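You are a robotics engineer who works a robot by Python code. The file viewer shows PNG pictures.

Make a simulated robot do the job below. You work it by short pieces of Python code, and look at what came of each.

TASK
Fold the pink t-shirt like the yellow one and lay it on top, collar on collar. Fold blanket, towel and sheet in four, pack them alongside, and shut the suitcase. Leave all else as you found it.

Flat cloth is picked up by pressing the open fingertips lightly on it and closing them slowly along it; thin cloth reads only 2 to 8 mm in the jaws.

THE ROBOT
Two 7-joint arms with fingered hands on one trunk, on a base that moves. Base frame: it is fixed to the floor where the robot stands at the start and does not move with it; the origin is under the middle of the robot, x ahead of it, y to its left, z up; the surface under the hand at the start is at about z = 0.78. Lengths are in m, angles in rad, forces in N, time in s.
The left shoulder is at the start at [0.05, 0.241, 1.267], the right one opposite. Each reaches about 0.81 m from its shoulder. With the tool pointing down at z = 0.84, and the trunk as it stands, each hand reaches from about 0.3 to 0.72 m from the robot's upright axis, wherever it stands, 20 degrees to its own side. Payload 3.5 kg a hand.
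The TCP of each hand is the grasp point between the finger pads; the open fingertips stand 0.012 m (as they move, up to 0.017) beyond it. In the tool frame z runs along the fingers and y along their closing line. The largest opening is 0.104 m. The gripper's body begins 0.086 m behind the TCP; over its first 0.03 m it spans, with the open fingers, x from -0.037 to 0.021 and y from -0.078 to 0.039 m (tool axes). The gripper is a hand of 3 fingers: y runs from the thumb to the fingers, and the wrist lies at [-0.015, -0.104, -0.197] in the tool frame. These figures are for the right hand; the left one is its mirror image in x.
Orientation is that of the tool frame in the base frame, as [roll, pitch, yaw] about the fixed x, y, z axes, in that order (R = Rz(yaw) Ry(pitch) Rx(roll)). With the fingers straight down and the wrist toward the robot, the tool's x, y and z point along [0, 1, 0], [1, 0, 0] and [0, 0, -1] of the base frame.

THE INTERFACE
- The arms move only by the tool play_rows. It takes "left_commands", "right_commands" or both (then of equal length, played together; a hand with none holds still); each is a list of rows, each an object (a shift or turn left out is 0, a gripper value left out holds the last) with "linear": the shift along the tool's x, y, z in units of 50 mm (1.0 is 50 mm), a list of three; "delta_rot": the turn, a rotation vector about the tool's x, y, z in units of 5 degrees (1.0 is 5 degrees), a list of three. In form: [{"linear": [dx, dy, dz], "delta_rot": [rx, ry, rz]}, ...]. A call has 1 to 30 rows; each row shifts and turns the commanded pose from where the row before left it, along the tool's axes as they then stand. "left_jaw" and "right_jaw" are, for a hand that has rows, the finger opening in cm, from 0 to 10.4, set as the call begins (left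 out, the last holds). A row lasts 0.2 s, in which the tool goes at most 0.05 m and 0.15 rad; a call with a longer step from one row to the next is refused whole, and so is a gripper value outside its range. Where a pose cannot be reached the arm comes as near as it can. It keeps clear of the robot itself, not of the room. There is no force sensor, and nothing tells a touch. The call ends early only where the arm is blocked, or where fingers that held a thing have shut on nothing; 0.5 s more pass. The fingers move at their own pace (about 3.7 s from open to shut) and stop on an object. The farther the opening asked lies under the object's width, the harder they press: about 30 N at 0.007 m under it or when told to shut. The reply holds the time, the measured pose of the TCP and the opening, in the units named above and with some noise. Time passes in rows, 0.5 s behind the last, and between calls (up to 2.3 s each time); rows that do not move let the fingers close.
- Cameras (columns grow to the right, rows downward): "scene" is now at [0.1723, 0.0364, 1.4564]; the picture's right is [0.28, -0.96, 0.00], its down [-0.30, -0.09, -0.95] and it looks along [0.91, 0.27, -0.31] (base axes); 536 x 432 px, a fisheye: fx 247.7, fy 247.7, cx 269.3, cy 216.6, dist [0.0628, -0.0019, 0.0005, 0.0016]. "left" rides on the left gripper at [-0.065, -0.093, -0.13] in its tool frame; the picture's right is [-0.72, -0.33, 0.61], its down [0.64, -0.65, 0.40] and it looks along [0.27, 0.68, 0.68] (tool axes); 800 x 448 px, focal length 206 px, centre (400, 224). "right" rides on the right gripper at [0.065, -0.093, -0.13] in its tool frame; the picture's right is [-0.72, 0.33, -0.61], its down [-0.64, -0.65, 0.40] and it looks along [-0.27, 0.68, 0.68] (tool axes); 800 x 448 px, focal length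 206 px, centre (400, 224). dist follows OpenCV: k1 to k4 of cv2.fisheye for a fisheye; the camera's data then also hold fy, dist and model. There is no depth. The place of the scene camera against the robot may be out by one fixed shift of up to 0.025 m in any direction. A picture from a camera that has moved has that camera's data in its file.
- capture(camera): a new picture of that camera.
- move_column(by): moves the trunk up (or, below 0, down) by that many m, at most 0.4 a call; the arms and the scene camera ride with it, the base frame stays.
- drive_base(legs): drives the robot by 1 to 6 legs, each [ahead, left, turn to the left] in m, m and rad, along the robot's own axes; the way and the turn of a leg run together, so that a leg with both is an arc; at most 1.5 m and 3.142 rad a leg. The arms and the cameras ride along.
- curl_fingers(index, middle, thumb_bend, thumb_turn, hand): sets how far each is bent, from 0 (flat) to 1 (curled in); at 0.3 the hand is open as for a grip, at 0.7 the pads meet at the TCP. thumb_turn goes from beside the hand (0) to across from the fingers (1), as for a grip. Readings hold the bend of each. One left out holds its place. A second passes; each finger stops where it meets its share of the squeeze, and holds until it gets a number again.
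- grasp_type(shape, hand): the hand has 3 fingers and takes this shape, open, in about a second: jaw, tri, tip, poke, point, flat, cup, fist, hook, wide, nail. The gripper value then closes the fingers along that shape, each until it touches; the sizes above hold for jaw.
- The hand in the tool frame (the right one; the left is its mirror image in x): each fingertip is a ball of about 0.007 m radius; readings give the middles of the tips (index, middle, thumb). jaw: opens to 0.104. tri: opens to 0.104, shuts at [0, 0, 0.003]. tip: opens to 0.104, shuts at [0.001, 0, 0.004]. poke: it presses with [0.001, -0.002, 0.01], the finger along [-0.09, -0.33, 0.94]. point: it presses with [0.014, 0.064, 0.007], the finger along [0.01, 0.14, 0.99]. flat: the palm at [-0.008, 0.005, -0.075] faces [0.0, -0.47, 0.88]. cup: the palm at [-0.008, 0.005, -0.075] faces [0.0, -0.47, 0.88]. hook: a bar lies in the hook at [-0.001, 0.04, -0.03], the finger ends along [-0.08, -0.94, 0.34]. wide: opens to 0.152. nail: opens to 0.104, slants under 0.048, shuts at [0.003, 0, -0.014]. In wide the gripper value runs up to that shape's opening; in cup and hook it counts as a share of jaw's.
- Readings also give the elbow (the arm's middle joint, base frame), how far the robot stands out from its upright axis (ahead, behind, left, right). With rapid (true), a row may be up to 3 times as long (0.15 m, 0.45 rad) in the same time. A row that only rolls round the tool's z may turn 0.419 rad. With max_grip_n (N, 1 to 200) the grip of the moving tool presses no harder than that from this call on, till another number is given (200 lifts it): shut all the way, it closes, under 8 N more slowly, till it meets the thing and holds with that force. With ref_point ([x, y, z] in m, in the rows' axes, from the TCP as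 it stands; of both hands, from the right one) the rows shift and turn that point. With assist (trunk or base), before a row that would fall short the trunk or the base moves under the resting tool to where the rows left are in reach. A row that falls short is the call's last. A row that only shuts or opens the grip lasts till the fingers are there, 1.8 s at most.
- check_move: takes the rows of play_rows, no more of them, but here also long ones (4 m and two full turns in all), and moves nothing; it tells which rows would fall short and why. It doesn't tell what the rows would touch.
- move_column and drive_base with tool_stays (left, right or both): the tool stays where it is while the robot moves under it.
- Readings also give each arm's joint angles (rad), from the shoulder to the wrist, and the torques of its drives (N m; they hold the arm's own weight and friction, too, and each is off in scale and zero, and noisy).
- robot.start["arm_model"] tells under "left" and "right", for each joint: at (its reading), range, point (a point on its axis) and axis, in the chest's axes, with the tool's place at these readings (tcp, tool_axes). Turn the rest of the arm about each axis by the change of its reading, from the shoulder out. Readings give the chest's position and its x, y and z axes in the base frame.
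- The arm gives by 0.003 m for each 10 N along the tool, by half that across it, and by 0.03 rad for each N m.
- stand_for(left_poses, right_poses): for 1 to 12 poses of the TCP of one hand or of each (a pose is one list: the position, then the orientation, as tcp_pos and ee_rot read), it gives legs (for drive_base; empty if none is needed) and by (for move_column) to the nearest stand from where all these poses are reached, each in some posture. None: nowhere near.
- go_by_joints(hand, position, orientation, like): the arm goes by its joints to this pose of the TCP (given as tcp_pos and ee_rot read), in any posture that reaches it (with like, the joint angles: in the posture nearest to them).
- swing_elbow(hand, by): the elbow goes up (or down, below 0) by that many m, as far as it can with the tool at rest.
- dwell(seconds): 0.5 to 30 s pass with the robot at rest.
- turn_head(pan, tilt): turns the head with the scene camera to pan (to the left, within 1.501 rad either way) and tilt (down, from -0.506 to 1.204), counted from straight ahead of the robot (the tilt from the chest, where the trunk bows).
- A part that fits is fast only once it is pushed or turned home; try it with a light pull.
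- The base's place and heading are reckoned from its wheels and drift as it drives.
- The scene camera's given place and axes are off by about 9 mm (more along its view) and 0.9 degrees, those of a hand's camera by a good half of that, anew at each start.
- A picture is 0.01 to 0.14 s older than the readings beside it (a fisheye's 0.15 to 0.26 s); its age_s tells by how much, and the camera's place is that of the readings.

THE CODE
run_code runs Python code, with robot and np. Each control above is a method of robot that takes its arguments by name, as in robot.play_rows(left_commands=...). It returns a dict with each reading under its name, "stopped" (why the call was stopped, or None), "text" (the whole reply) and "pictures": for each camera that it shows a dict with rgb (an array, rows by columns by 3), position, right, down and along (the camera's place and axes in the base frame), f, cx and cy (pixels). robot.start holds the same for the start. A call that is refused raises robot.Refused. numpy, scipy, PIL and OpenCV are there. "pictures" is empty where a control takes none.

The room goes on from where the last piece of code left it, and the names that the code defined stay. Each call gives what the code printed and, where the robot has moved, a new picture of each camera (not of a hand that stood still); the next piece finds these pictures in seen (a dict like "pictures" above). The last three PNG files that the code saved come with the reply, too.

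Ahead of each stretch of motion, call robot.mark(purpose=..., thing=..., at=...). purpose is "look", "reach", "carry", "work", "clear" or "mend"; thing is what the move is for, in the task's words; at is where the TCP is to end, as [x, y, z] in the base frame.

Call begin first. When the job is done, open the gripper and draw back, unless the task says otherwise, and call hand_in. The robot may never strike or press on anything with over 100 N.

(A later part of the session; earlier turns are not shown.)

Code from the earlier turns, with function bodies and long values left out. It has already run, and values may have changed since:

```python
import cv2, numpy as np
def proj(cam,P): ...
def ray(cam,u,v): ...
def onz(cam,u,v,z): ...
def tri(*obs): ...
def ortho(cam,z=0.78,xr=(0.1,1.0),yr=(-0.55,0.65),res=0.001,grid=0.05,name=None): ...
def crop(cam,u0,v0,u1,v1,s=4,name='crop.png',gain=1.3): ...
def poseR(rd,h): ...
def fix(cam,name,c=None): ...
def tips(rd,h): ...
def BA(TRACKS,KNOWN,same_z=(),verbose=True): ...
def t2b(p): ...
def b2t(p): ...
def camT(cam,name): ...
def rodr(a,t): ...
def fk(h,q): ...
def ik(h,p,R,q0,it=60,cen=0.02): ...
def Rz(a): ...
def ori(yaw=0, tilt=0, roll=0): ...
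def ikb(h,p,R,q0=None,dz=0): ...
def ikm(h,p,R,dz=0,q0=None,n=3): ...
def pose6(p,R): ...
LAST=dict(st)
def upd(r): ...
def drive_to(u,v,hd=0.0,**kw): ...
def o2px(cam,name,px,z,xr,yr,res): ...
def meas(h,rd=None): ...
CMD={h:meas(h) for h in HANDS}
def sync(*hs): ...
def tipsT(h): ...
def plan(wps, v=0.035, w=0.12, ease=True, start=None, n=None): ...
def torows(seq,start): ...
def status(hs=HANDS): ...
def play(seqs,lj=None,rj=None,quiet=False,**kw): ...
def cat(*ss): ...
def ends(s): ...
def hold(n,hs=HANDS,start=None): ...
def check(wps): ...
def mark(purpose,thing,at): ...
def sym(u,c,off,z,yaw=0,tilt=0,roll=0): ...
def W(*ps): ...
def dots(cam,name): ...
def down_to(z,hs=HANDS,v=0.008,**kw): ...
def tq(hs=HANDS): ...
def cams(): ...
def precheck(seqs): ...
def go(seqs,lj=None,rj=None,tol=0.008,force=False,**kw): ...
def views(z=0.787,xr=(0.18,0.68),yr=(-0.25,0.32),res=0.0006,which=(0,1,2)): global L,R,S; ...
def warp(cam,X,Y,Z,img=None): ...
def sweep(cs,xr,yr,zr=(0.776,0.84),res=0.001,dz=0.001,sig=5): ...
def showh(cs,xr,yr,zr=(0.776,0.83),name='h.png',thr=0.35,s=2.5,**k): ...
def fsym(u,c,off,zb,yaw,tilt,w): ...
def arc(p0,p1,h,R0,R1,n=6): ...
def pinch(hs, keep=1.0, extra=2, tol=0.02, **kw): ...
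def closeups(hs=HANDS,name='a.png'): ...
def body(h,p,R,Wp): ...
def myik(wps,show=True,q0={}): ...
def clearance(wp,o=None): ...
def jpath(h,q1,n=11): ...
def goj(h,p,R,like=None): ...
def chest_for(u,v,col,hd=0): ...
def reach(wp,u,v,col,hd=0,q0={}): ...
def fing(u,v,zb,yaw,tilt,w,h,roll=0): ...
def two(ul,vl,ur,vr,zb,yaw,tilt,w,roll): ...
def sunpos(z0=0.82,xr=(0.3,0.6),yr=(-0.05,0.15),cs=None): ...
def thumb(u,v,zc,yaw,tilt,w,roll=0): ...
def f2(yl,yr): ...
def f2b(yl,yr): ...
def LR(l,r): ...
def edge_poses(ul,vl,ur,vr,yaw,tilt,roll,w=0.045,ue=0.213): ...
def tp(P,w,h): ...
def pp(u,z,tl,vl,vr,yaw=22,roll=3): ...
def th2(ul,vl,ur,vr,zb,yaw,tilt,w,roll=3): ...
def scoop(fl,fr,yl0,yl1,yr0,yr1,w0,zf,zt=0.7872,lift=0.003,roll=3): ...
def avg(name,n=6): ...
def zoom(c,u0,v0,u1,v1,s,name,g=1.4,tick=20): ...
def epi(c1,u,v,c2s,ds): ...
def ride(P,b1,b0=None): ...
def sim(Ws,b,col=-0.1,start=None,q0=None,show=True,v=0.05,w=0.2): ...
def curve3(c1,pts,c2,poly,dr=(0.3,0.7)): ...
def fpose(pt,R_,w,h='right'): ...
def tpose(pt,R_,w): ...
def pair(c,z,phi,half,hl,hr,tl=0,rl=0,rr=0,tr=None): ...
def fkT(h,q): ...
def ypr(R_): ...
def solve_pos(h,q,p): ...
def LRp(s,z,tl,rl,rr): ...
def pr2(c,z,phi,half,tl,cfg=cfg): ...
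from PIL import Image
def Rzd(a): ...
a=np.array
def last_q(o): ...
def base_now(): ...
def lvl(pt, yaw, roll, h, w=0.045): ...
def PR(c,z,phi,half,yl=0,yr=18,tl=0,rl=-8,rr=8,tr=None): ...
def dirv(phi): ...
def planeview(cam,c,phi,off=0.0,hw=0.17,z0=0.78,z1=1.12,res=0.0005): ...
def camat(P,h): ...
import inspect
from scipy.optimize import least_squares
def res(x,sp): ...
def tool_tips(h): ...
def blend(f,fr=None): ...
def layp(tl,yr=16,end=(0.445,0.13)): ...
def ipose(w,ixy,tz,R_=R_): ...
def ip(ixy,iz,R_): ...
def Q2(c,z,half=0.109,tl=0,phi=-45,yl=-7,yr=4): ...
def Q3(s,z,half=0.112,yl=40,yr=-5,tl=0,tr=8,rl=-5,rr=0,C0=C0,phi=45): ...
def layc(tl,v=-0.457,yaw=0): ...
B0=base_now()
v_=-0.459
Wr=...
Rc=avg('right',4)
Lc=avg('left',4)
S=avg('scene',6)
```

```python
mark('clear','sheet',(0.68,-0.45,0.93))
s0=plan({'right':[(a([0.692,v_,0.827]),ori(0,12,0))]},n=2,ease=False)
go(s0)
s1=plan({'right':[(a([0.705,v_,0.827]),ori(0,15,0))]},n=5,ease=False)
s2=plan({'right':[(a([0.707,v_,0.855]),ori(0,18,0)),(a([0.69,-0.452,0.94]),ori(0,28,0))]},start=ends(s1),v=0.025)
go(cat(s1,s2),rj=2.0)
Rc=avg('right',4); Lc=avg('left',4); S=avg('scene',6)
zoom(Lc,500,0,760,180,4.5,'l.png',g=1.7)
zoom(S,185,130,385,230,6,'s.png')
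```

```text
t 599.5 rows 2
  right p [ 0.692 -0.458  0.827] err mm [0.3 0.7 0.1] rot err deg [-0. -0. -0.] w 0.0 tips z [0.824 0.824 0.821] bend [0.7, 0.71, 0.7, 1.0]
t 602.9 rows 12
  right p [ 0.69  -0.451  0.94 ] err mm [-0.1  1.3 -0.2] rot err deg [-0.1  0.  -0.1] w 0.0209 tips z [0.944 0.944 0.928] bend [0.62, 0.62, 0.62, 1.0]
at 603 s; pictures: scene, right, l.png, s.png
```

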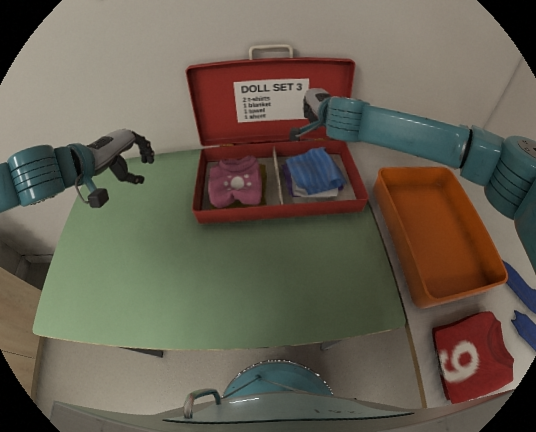

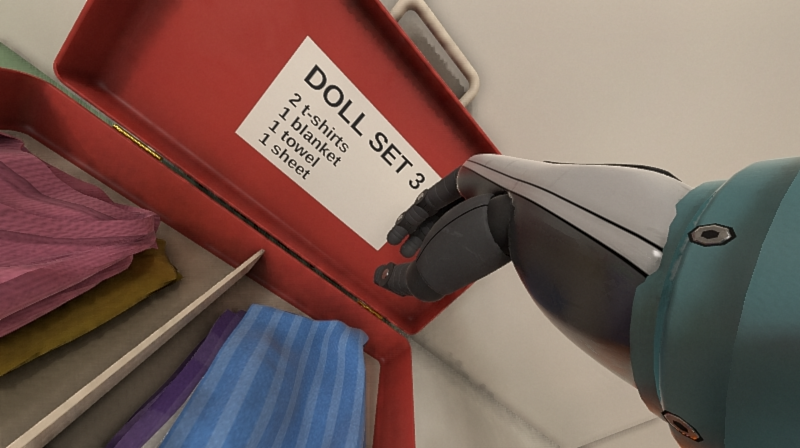

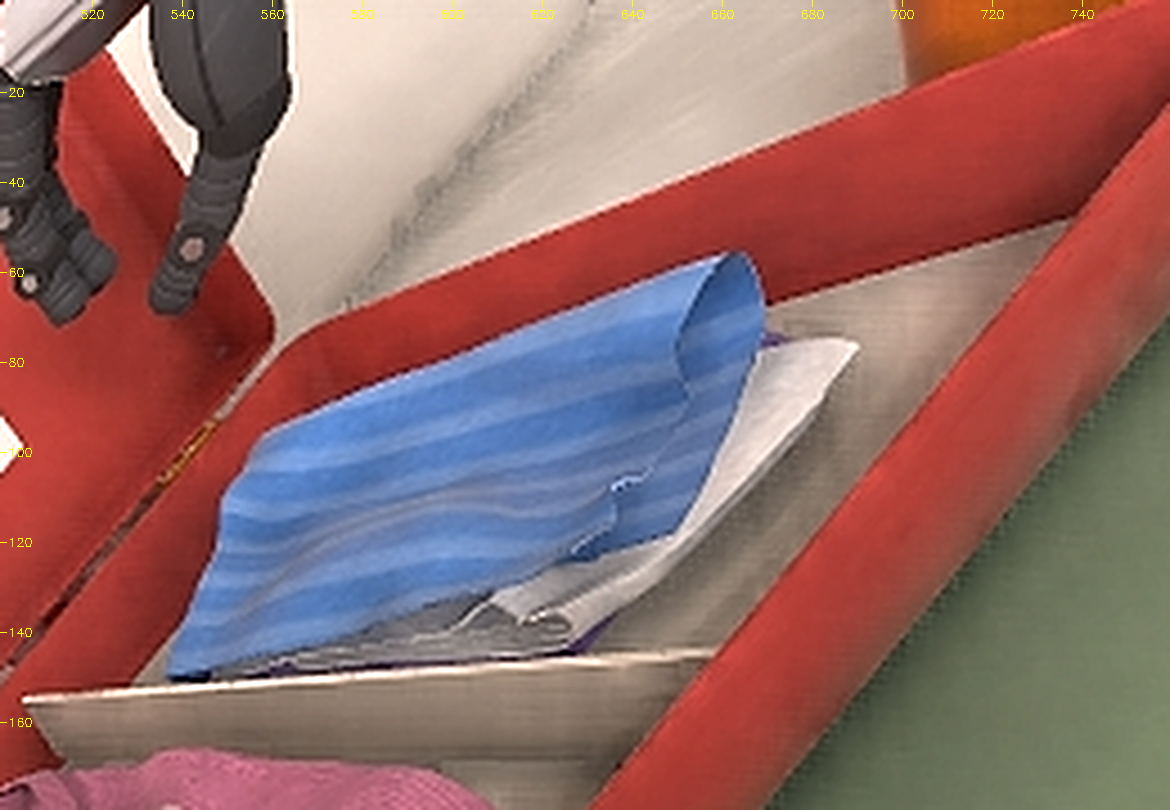

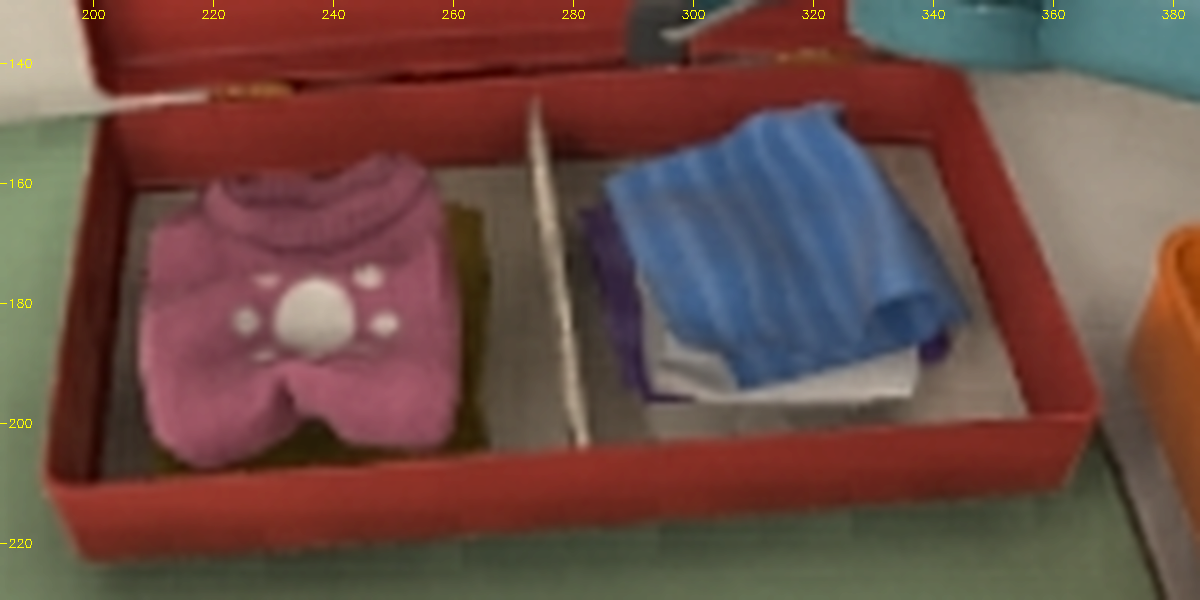

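```python
S=avg('scene',10); Lc=avg('left',6); Rc=avg('right',6)
print('tube top',tri((S,336,178),(Lc,661,55)),'tube low',tri((S,345,183),(Lc,669,72)),'back L',tri((S,285.5,160),(Lc,537,149),(Rc,250,305)),'back R',tri((S,324,147),(Lc,558,96),(Rc,366,336)))
ortho(S,0.825,(0.48,0.78),(-0.60,-0.13),0.0005,name='o.png')
zoom(Rc,370,0,530,170,6,'r.png',g=1.4,tick=10)
im1=zoom(Lc,335,0,485,160,5,None,g=1.5,tick=10); im2=zoom(S,235,30,315,80,10,None,g=1.3,tick=10)
Image.fromarray(np.hstack([im1,np.pad(im2,((0,300),(0,0),(0,0)))])).save('l.png')
print({k:LAST[k] for k in LAST if 'chest' in k})
```

```text
tube top (array([ 0.574, -0.504,  0.846]), [0.0003, 0.0003]) tube low (array([ 0.592, -0.544,  0.797]), [0.0052, 0.0052]) back L (array([ 0.694, -0.393,  0.805]), [0.0006, 0.0002, 0.0006]) back R (array([ 0.713, -0.508,  0.832]), [0.0006, 0.0014, 0.002])
{'chest position': [0.156, -0.269, 1.1713], 'chest axes': [[0.9362, 0.3145, -0.1568], [-0.3184, 0.9479, 0.0], [0.1486, 0.05, 0.9876]]}
at 603 s; pictures: o.png, r.png, l.png
```

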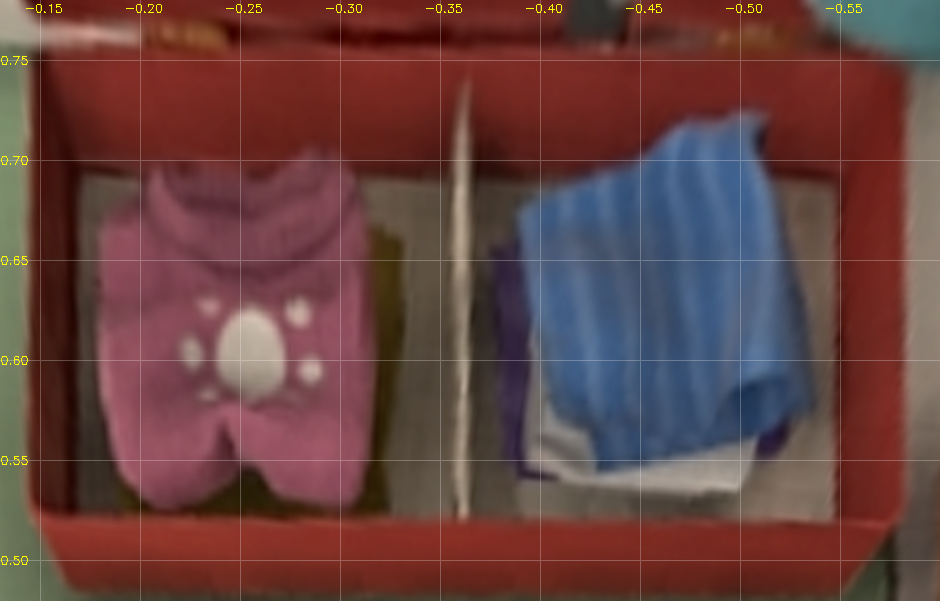

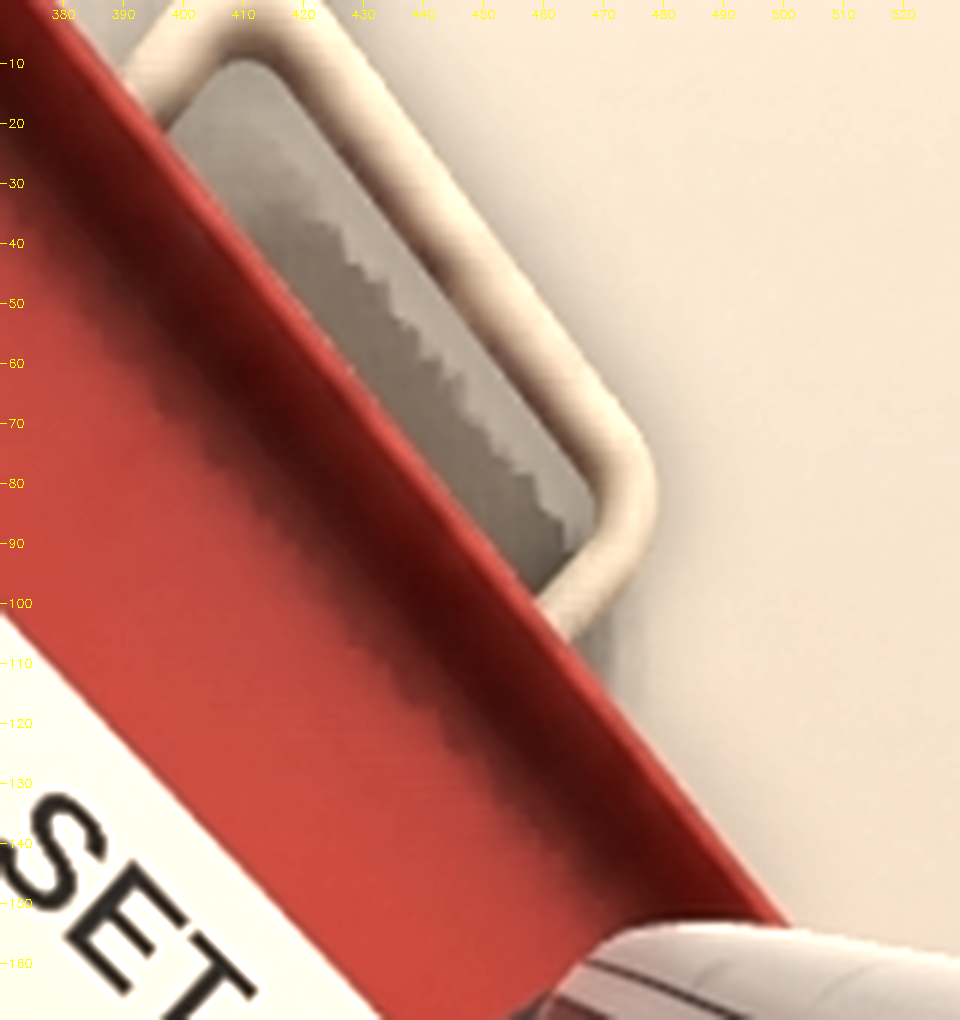

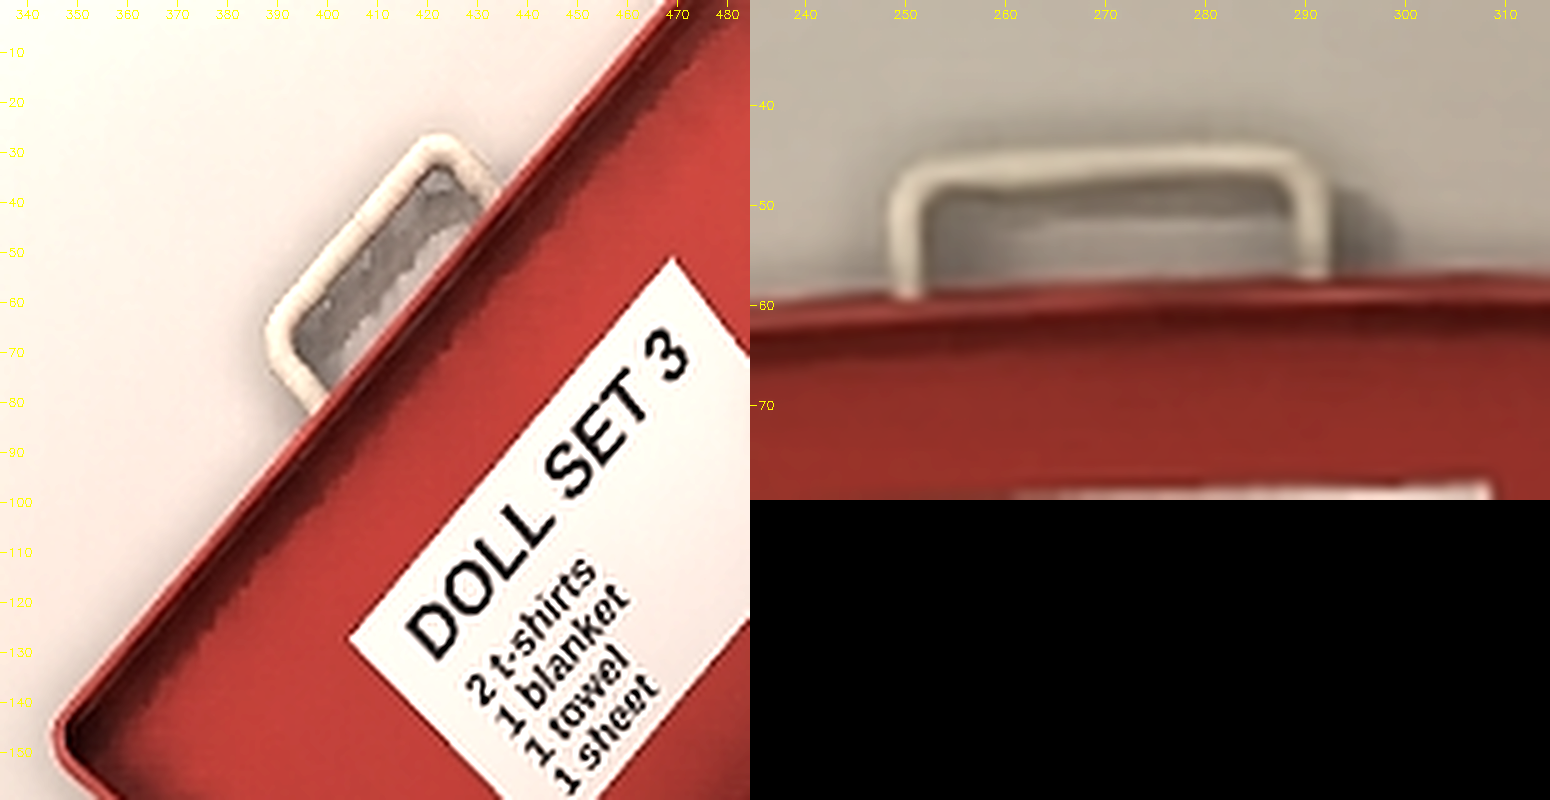

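```python
print('hL',tri((S,251,47.5),(Lc,391.5,66),(Rc,411,4)),'hR',tri((S,290,46),(Lc,422,29.5),(Rc,474,78)))
print('bar mid',tri((S,270,45.7),(Lc,406,44.5),(Rc,446,41.5)))
print('postL',tri((S,250.5,59.3),(Lc,397.5,81),(Rc,394,17)),'postR',tri((S,291,57.5),(Lc,432.5,39),(Rc,461.5,101)))
print('lid TL corner',tri((S,187,68),(Lc,346,146)),'lid BL',tri((S,201,143),(Lc,432,226),(Rc,55,72)))
print('hinge L',tri((S,226,145),(Lc,456,201),(Rc,137,141)),'hinge R',tri((S,319,139),(Lc,541,100),(Rc,372,311)))
def cam_at(cam,h,P):
    p,R=meas(h); q,R2=P; c=dict(cam)
    for k in ('right','down','along'): c[k]=R2@(R.T@a(cam[k]))
    c['position']=q+R2@(R.T@(a(cam['position'])-p)); return c
cA=cam_at(Lc,'left',(a([0.611,0.093,1.08]),ori(-52,10,0)))
print('sign BL',tri((cA,182,148),(Lc,155,137)),'TL',tri((cA,60,80),(Lc,73,83)))
for col in (-0.1,-0.15,-0.2,-0.05,0): 
    ch,A=chest_for(B0[0],B0[1],col,B0[2]); print(col,ch.round(3),A[:,0].round(3))
```

```text
hL (array([ 0.8  , -0.319,  1.094]), [0.0038, 0.0029, 0.0019]) hR (array([ 0.797, -0.409,  1.096]), [0.0023, 0.0014, 0.0021])
bar mid (array([ 0.796, -0.364,  1.098]), [0.0024, 0.0023, 0.002])
postL (array([ 0.795, -0.314,  1.071]), [0.0033, 0.0022, 0.0042]) postR (array([ 0.789, -0.412,  1.071]), [0.002, 0.002, 0.0018])
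lid TL corner (array([ 0.783, -0.156,  1.066]), [0.0011, 0.0011]) lid BL (array([ 0.755, -0.151,  0.842]), [0.0044, 0.002, 0.0025])
hinge L (array([ 0.748, -0.224,  0.837]), [0.0011, 0.0013, 0.0006]) hinge R (array([ 0.74 , -0.501,  0.84 ]), [0.0032, 0.0018, 0.0048])
sign BL (array([0.823, 0.027, 1.277]), [0.0004, 0.0004]) TL (array([0.825, 0.027, 1.37 ]), [0.001, 0.001])
-0.1 [ 0.034 -0.307  1.168] [ 0.983 -0.088 -0.159]
-0.15 [ 0.048 -0.308  1.118] [ 0.976 -0.087 -0.197]
-0.2 [ 0.061 -0.31   1.068] [ 0.968 -0.086 -0.235]
-0.05 [ 0.021 -0.306  1.219] [ 0.989 -0.088 -0.121]
0 [ 0.007 -0.305  1.269] [ 0.993 -0.088 -0.082]
at 603 s; pictures: none, as the robot has not moved
```

```python
HG=a([0.745,0.838]); BAR=a([0.797,-0.364,1.098]); rb=np.hypot(BAR[0]-HG[0],BAR[2]-HG[1]); a0=np.degrees(np.arctan2(BAR[2]-HG[1],-(BAR[0]-HG[0]))); print(rb,a0)
def lidpose(ang,t,depth=0.0,yaw=4,v=-0.366,dy=0.0):
    b=a([HG[0]-rb*np.cos(np.radians(ang)),v,HG[1]+rb*np.sin(np.radians(ang))]); R_=ori(yaw,t,0)
    return (b+R_@a([0,dy,depth-0.004]),R_)
for yaw in (0,5,10):
    G=lidpose(a0,50,0.002,yaw); pre=(G[0]-G[1][:,2]*0.045,G[1])
    Wr=[(a([0.69,-0.42,1.04]),ori(yaw/2,40,0)),pre,G]+[lidpose(x,t,0.008,yaw) for x,t in ((85,52),(70,54),(55,54),(40,52),(25,49),(12,46),(2,44))]
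    print(yaw); o=sim([LR(CMD['left'],x) for x in Wr],B0,start=CMD)
    print('  low',[round(float(x[3][:,2].min()),3) for x in o[0]['right'][-4:]])
```

```text
0.26514901470682495 101.30993247402021
0
   l 29 29 29 29 29 29 29 29 29 29 29 29 29 29 29 29
   r 79 78 72 60 47 31 48 61 69 63 51 42 35 33 34 38
   c 24 23 21 20 19 20 19 17 17 17 16 16 17 19 21 24
  low [1.017, 0.982, 0.945, 0.905]
5
   l 29 29 29 29 29 29 29 29 29 29 29 29 29 29 29 29
   r 80 80 76 65 53 36 53 67 74 69 56 47 43 43 47 51
   c 25 23 22 21 21 21 20 19 18 18 17 17 18 20 22 25
  low [1.017, 0.982, 0.945, 0.905]
10
   l 29 29 29 29 29 29 29 29 29 29 29 29 29 29 29
   r 81 81 77 66 52 45 65 76 74 58 47 41 41 46 56
   c 25 24 23 22 22 22 20 20 20 19 19 20 21 23 25
  low [1.024, 0.987, 0.947, 0.905]
at 603 s; pictures: none, as the robot has not moved
```

```python
G=lidpose(a0,50,0.002,5); pre=(G[0]-G[1][:,2]*0.042,G[1])
mark('reach','suitcase lid',G[0])
Rc0=Rc
go(plan({'right':[(a([0.705,-0.41,1.05]),ori(3,41,0)),pre]},v=0.03,w=0.1))
Rc=avg('right',6); Lc=avg('left',4); S=avg('scene',4)
zoom(Rc,280,170,480,370,5,'r.png',g=1.4,tick=10)
zoom(Lc,360,0,480,110,8,'l.png',g=1.4,tick=10)
print(proj(Rc,a([[0.797,-0.364,1.098],[0.797,-0.33,1.098],[0.797,-0.40,1.098],[0.783,-0.364,1.068]])).round(1))
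```

```text
t 605.7 rows 10
  right p [ 0.763 -0.367  1.126] err mm [-0.3  1.4 -0.3] rot err deg [-0.1 -0.   0. ] w 0.0209 tips z [1.136 1.136 1.11 ] bend [0.62, 0.62, 0.62, 1.0]
[[367.3 268.4]
 [339.1 245.7]
 [395.3 290.8]
 [345.1 299.3]]
at 606 s; pictures: scene, right, r.png, l.png
```

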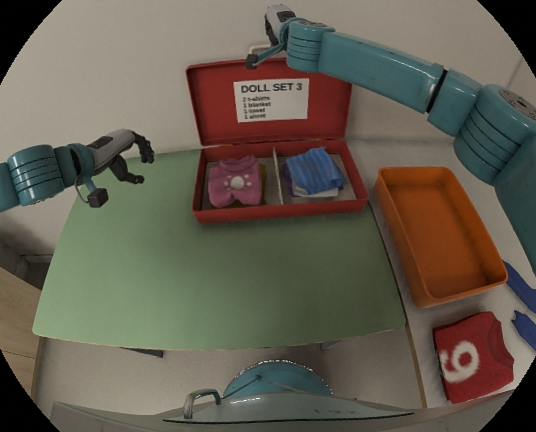

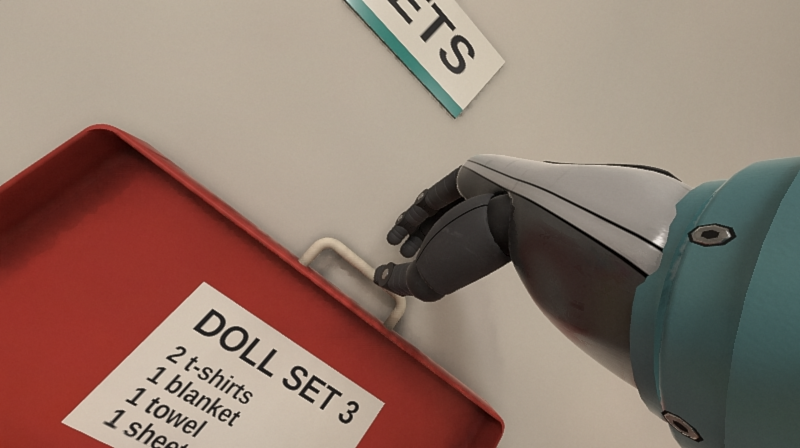

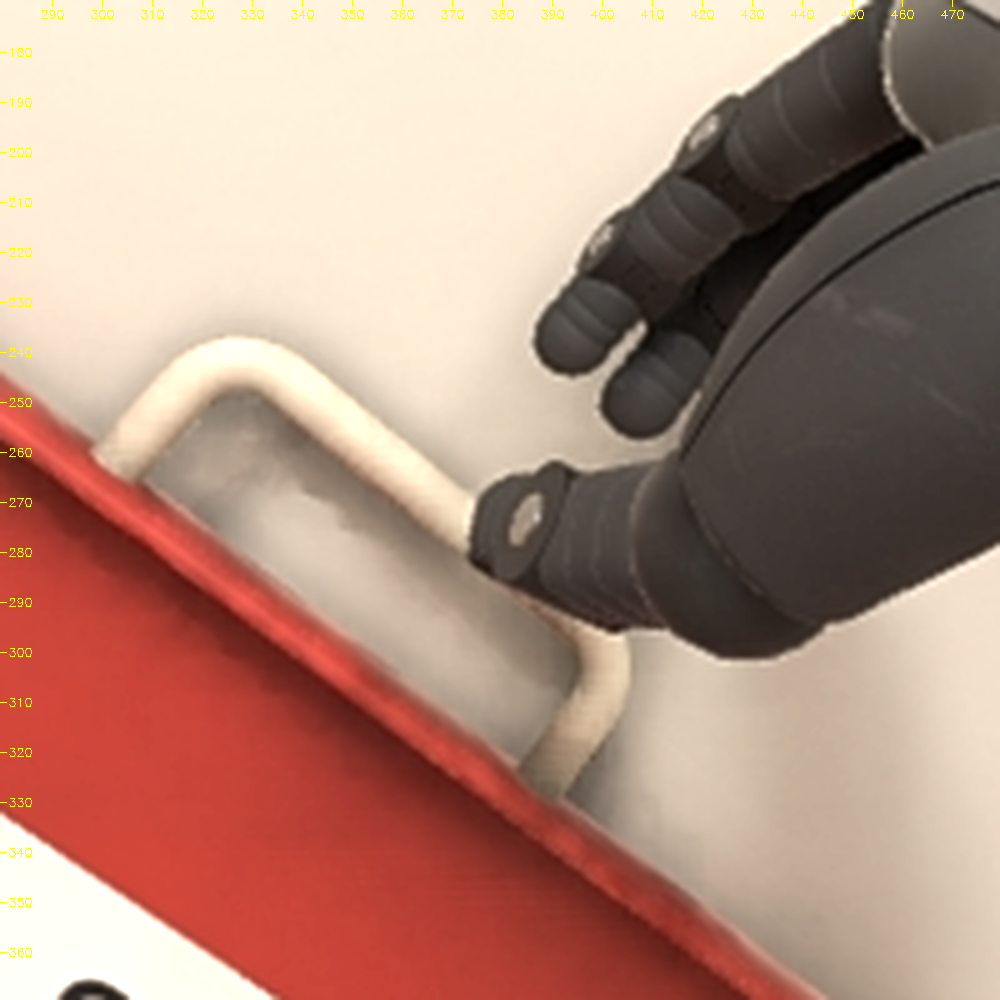

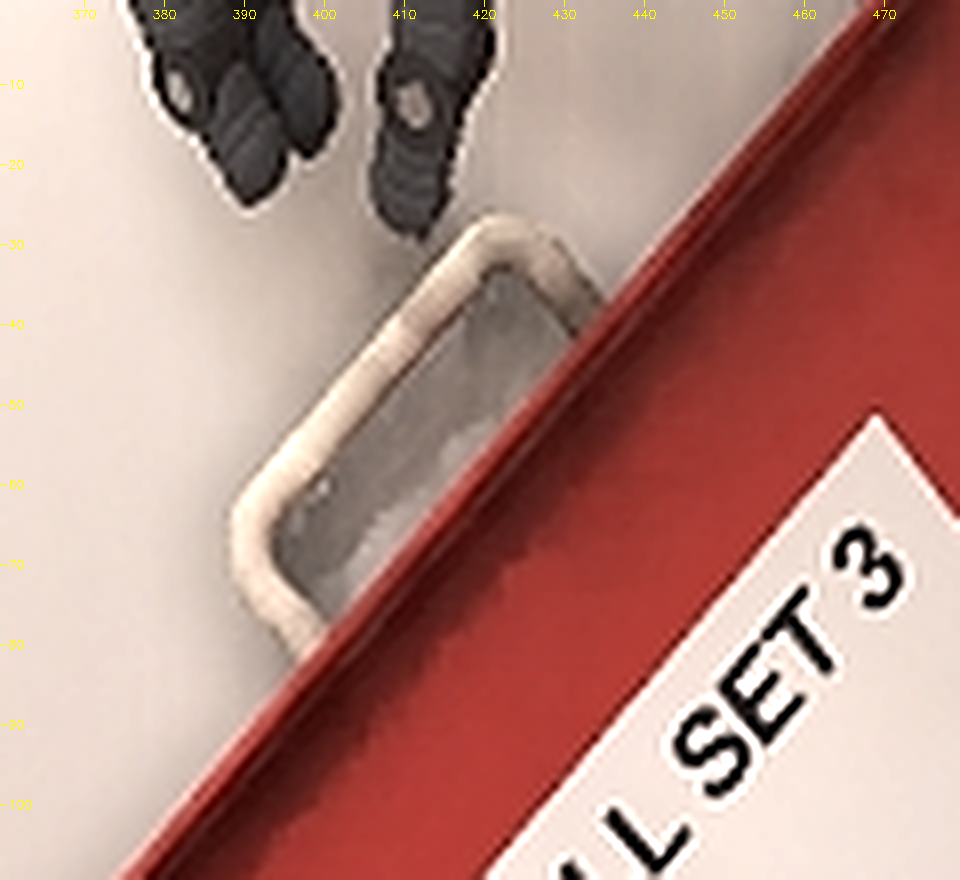

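```python
obs=[(Rc,340,248.5),(Rc,360,265),(Rc,372,275),(Rc0,425,13.5),(Rc0,446,41),(Rc0,465,65.5),(Lc,397,54.5),(Lc,407,43.5),(Lc,416,33.5),(S,260,46.3),(S,280,45.2)]
def rs(x,ob):
    o=[]
    for c,u,v in ob:
        d=ray(c,u,v); nrm=np.cross(d,[0,1,0]); nrm/=np.linalg.norm(nrm); o.append((a([x[0],0,x[1]])-c['position'])@nrm)
    return o
for ob in (obs,obs[:6]):
    r=least_squares(rs,[0.797,1.098],args=(ob,)); print(r.x.round(4),np.round(r.fun,4))
print('sign corner z from Lc', [ (lambda d: (c['position']+d*((z-c['position'][2])/d[2])).round(3))(ray(c,u,v)) for c,u,v,z in ((Rc,455,118,1.277),)])
print('sign corner w/ Lc'); zoom(Lc,0,0,400,200,2,'l.png',g=1.2,tick=20)
```

```text
[0.798 1.098] [ 0.001  0.002  0.002  0.001  0.001  0.    -0.002 -0.002 -0.001 -0.001
 -0.002]
[0.796 1.096] [-0.     0.     0.     0.001  0.    -0.001]
sign corner z from Lc [array([ 0.813, -0.333,  1.277])]
sign corner w/ Lc
at 606 s; pictures: l.png
```

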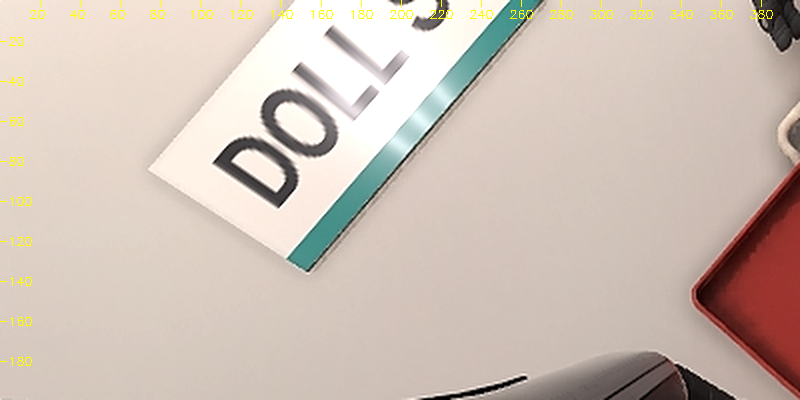

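```python
BAR=a([0.7965,-0.364,1.0968]); rb=np.hypot(BAR[0]-HG[0],BAR[2]-HG[1]); a0=np.degrees(np.arctan2(BAR[2]-HG[1],-(BAR[0]-HG[0])))
G=lidpose(a0,50,0.0025,5); print(tp(G,0.021,'right'))
go(plan({'right':[G]},v=0.01))
Rc=avg('right',3); Lc=avg('left',3)
zoom(Rc,300,190,470,340,6,'r0.png',g=1.4,tick=10)
zoom(Lc,360,0,480,110,8,'l0.png',g=1.4,tick=10)
```

```text
[array([ 0.809, -0.359,  1.109]), array([ 0.811, -0.376,  1.109]), array([ 0.786, -0.367,  1.082])]
t 608.1 rows 7
  right p [ 0.795 -0.365  1.098] err mm [-0.4  1.1  0.5] rot err deg [-0.1 -0.   0. ] w 0.0209 tips z [1.108 1.108 1.082] bend [0.62, 0.62, 0.62, 1.0]
at 608 s; pictures: scene, right, r0.png, l0.png
```

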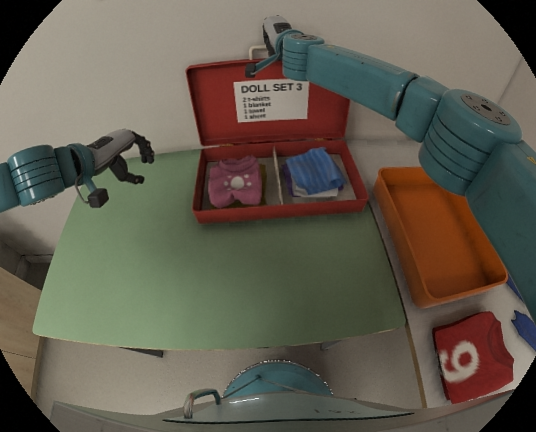

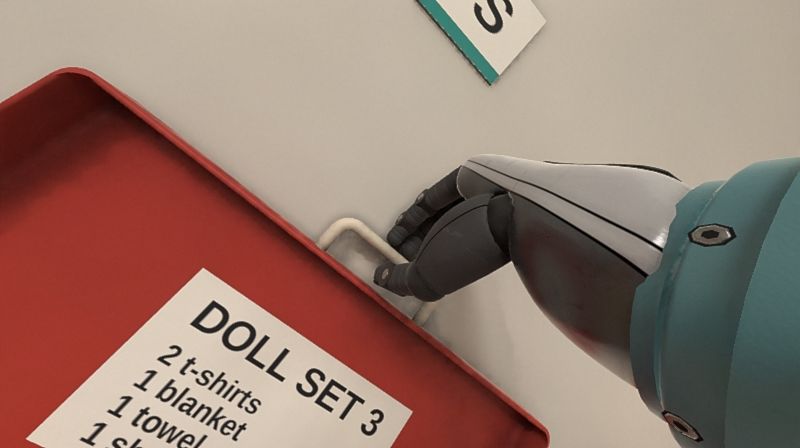

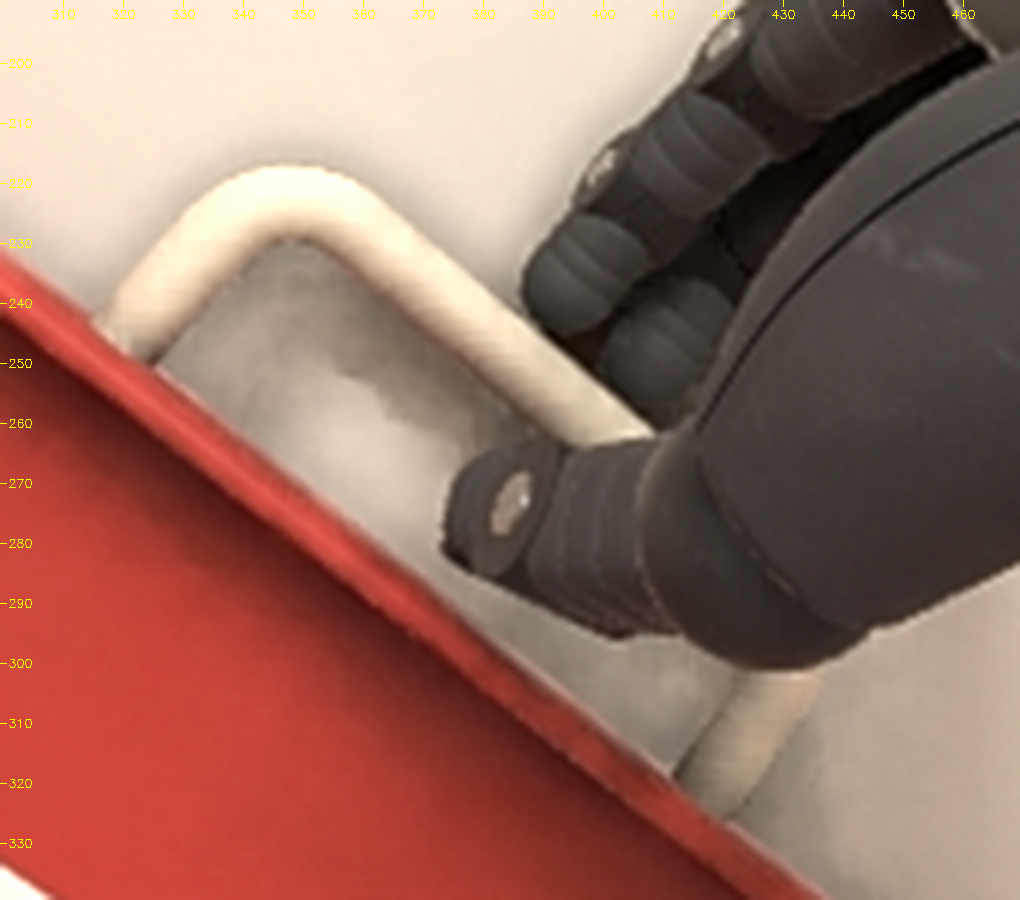

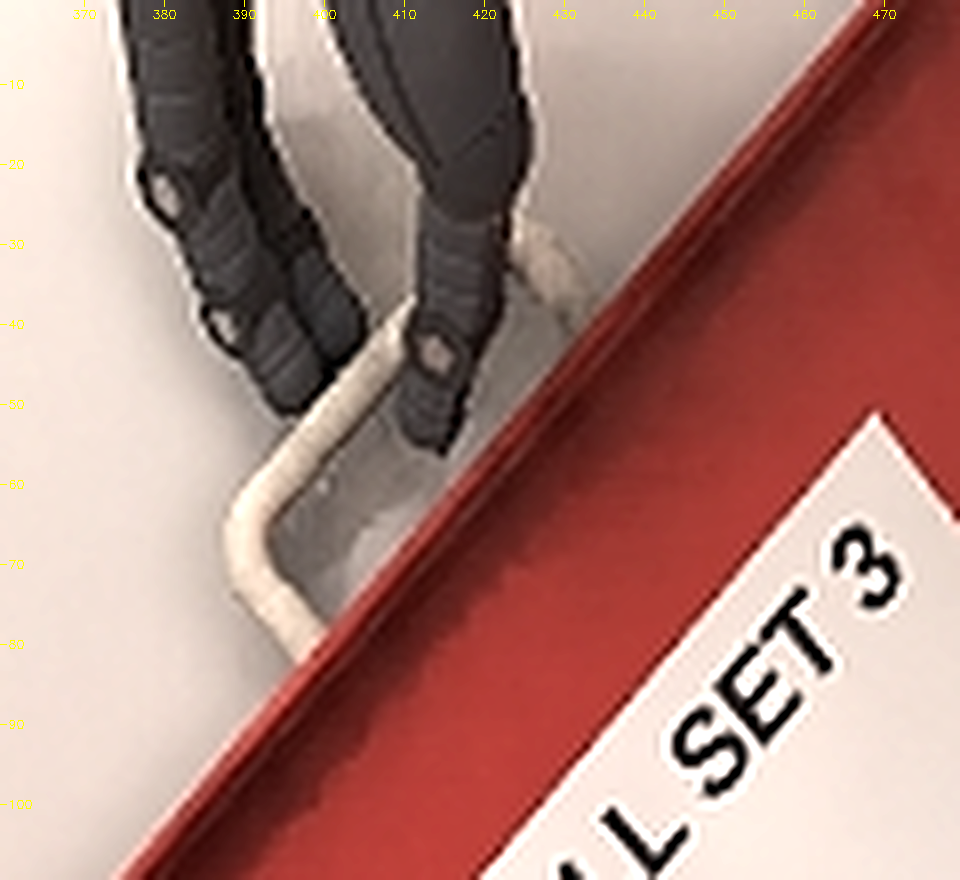

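```python
go(hold(5,('right',)),rj=0,max_grip_n=8)
print(LAST['right_fingertips'],LAST['right_grip_width'])
mark('work','suitcase lid',lidpose(2,44,0.007,5)[0])
if LAST['right_grip_width']>0.003:
    Wr=[lidpose(x,t,d_,5) for x,t,d_ in ((95,50.5,0.004),(88,51.5,0.006),(80,53,0.007),(70,54,0.007))]
    go(plan({'right':Wr},v=0.018))
    print(LAST['right_fingertips'],LAST['right_grip_width'])
Rc=avg('right',3); Lc=avg('left',3); S=avg('scene',3)
zoom(Rc,300,190,470,340,6,'r.png',g=1.4,tick=10)
zoom(Lc,330,0,800,320,2.5,'l.png',g=1.6,tick=20)
```

```text
t 610.3 rows 5
  right p [ 0.794 -0.365  1.099] err mm [-0.8  1.3  1.6] rot err deg [-0.1 -0.1  0.1] w 0.005 tips z [1.106 1.106 1.093] bend [0.67, 0.67, 0.69, 1.0]
[[0.0052, 0.0112, 0.0036], [-0.0123, 0.0109, 0.0034], [0.0001, -0.0071, 0.0011]] 0.005
time_s: 612.9
left_tcp_pos: [0.5167, 0.1359, 0.9746]
left_ee_rot: [2.801, -0.003, 1.651]
left_grip_width: 0.0277
left_shape: jaw
left_bend: [0.59, 0.59, 0.6, 1.0]
left_fingertips: [[-0.006, 0.0225, 0.0042], [0.0114, 0.0203, 0.0047], [-0.0001, -0.0225, 0.0033]]
left_joint angles: [2.098, 1.267, -2.15, 2.218, 0.576, -0.705, 1.23]
left_joint torques: [8.57, -3.41, 5.47, -1.14, -0.55, 0.32, 0.14]
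left_elbow: [0.114, 0.267, 1.1939]
right_tcp_pos: [0.7451, -0.0705, 1.0924]
right_ee_rot: [2.183, -0.003, 2.076]
right_grip_width: 0.005
right_shape: jaw
right_bend: [0.7, 0.65, 0.72, 1.0]
right_fingertips: [[0.0052, 0.0091, 0.0026], [-0.0108, 0.0129, 0.0045], [-0.0003, -0.0034, 0.0005]]
right_joint angles: [1.611, 0.349, -1.58, 1.665, -0.168, -1.141, 1.63]
right_joint torques: [7.39, 1.49, 1.36, -0.65, 1.39, -0.13, 0.05]
right_elbow: [0.552, -0.47, 1.133]
right joints allow a turn about the tool's z of: [2.443, -6.109]
trunk travel left (down, up): [-0.265, 0.489]
robot x, y, heading: [0.1011, -0.2862, 0.324]
stands out: [0.7, 0.24, 0.59, 0.37]
chest position: [0.1549, -0.2694, 1.1712]
chest axes: [[0.9364, 0.3146, -0.1557], [-0.3185, 0.9479, 0.0], [0.1476, 0.0496, 0.9878]]
head pan, tilt: [-0.002, 0.948]
  right p [ 0.654 -0.363  1.092] err mm [-2.9  2.3  8.2] rot err deg [ 0.3 -0.9  0.3] w 0.005 tips z [1.098 1.1   1.089] bend [0.7, 0.65, 0.72, 1.0]
Traceback (most recent call last):
  File "code324", line 6, in <module>
    go(plan({'right':Wr},v=0.018))
    ~~^^^^^^^^^^^^^^^^^^^^^^^^^^^^
  File "code23", line 15, in go
    print(r['text']); status(list(seqs)); sync(*seqs); raise RuntimeError('fell short')
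                                                       ^^^^^^^^^^^^^^^^^^^^^^^^^^^^^^^^
RuntimeError: fell short
at 613 s; pictures: scene, right
```

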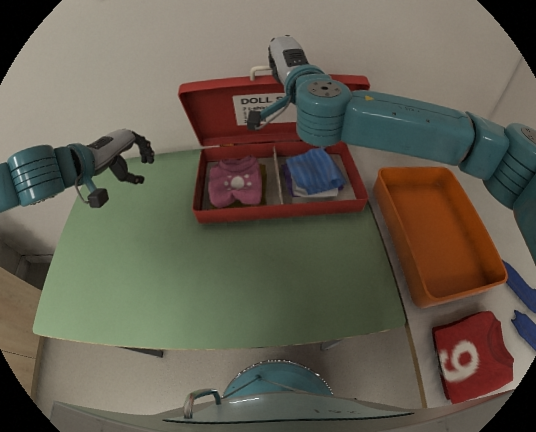

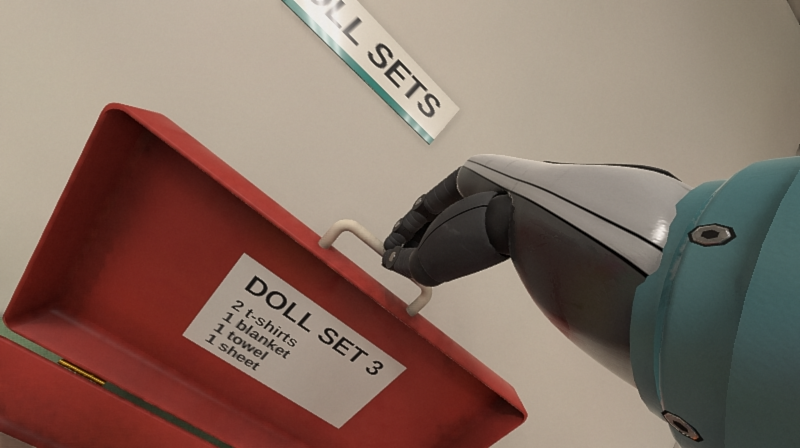

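```python
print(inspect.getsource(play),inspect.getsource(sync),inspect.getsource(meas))
Rc=avg('right',4); Lc=avg('left',4); S=avg('scene',4)
zoom(Rc,300,190,470,340,6,'r.png',g=1.4,tick=10)
zoom(Lc,400,0,640,260,4,'l.png',g=1.6,tick=10)
zoom(S,170,50,390,230,5,'s.png',g=1.4,tick=10)
```

```text
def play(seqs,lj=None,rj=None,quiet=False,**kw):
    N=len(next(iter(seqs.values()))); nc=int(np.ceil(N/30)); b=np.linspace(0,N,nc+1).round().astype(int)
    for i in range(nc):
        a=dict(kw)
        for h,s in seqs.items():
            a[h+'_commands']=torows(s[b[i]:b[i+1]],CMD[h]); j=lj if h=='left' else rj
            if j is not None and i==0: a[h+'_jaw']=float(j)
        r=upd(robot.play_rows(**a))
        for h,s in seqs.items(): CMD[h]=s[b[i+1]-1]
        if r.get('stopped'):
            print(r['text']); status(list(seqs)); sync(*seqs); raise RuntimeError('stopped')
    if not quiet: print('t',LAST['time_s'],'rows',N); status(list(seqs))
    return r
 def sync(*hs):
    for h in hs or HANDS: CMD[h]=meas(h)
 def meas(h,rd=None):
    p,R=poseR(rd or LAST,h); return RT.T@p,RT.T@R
at 613 s; pictures: r.png, l.png, s.png
```

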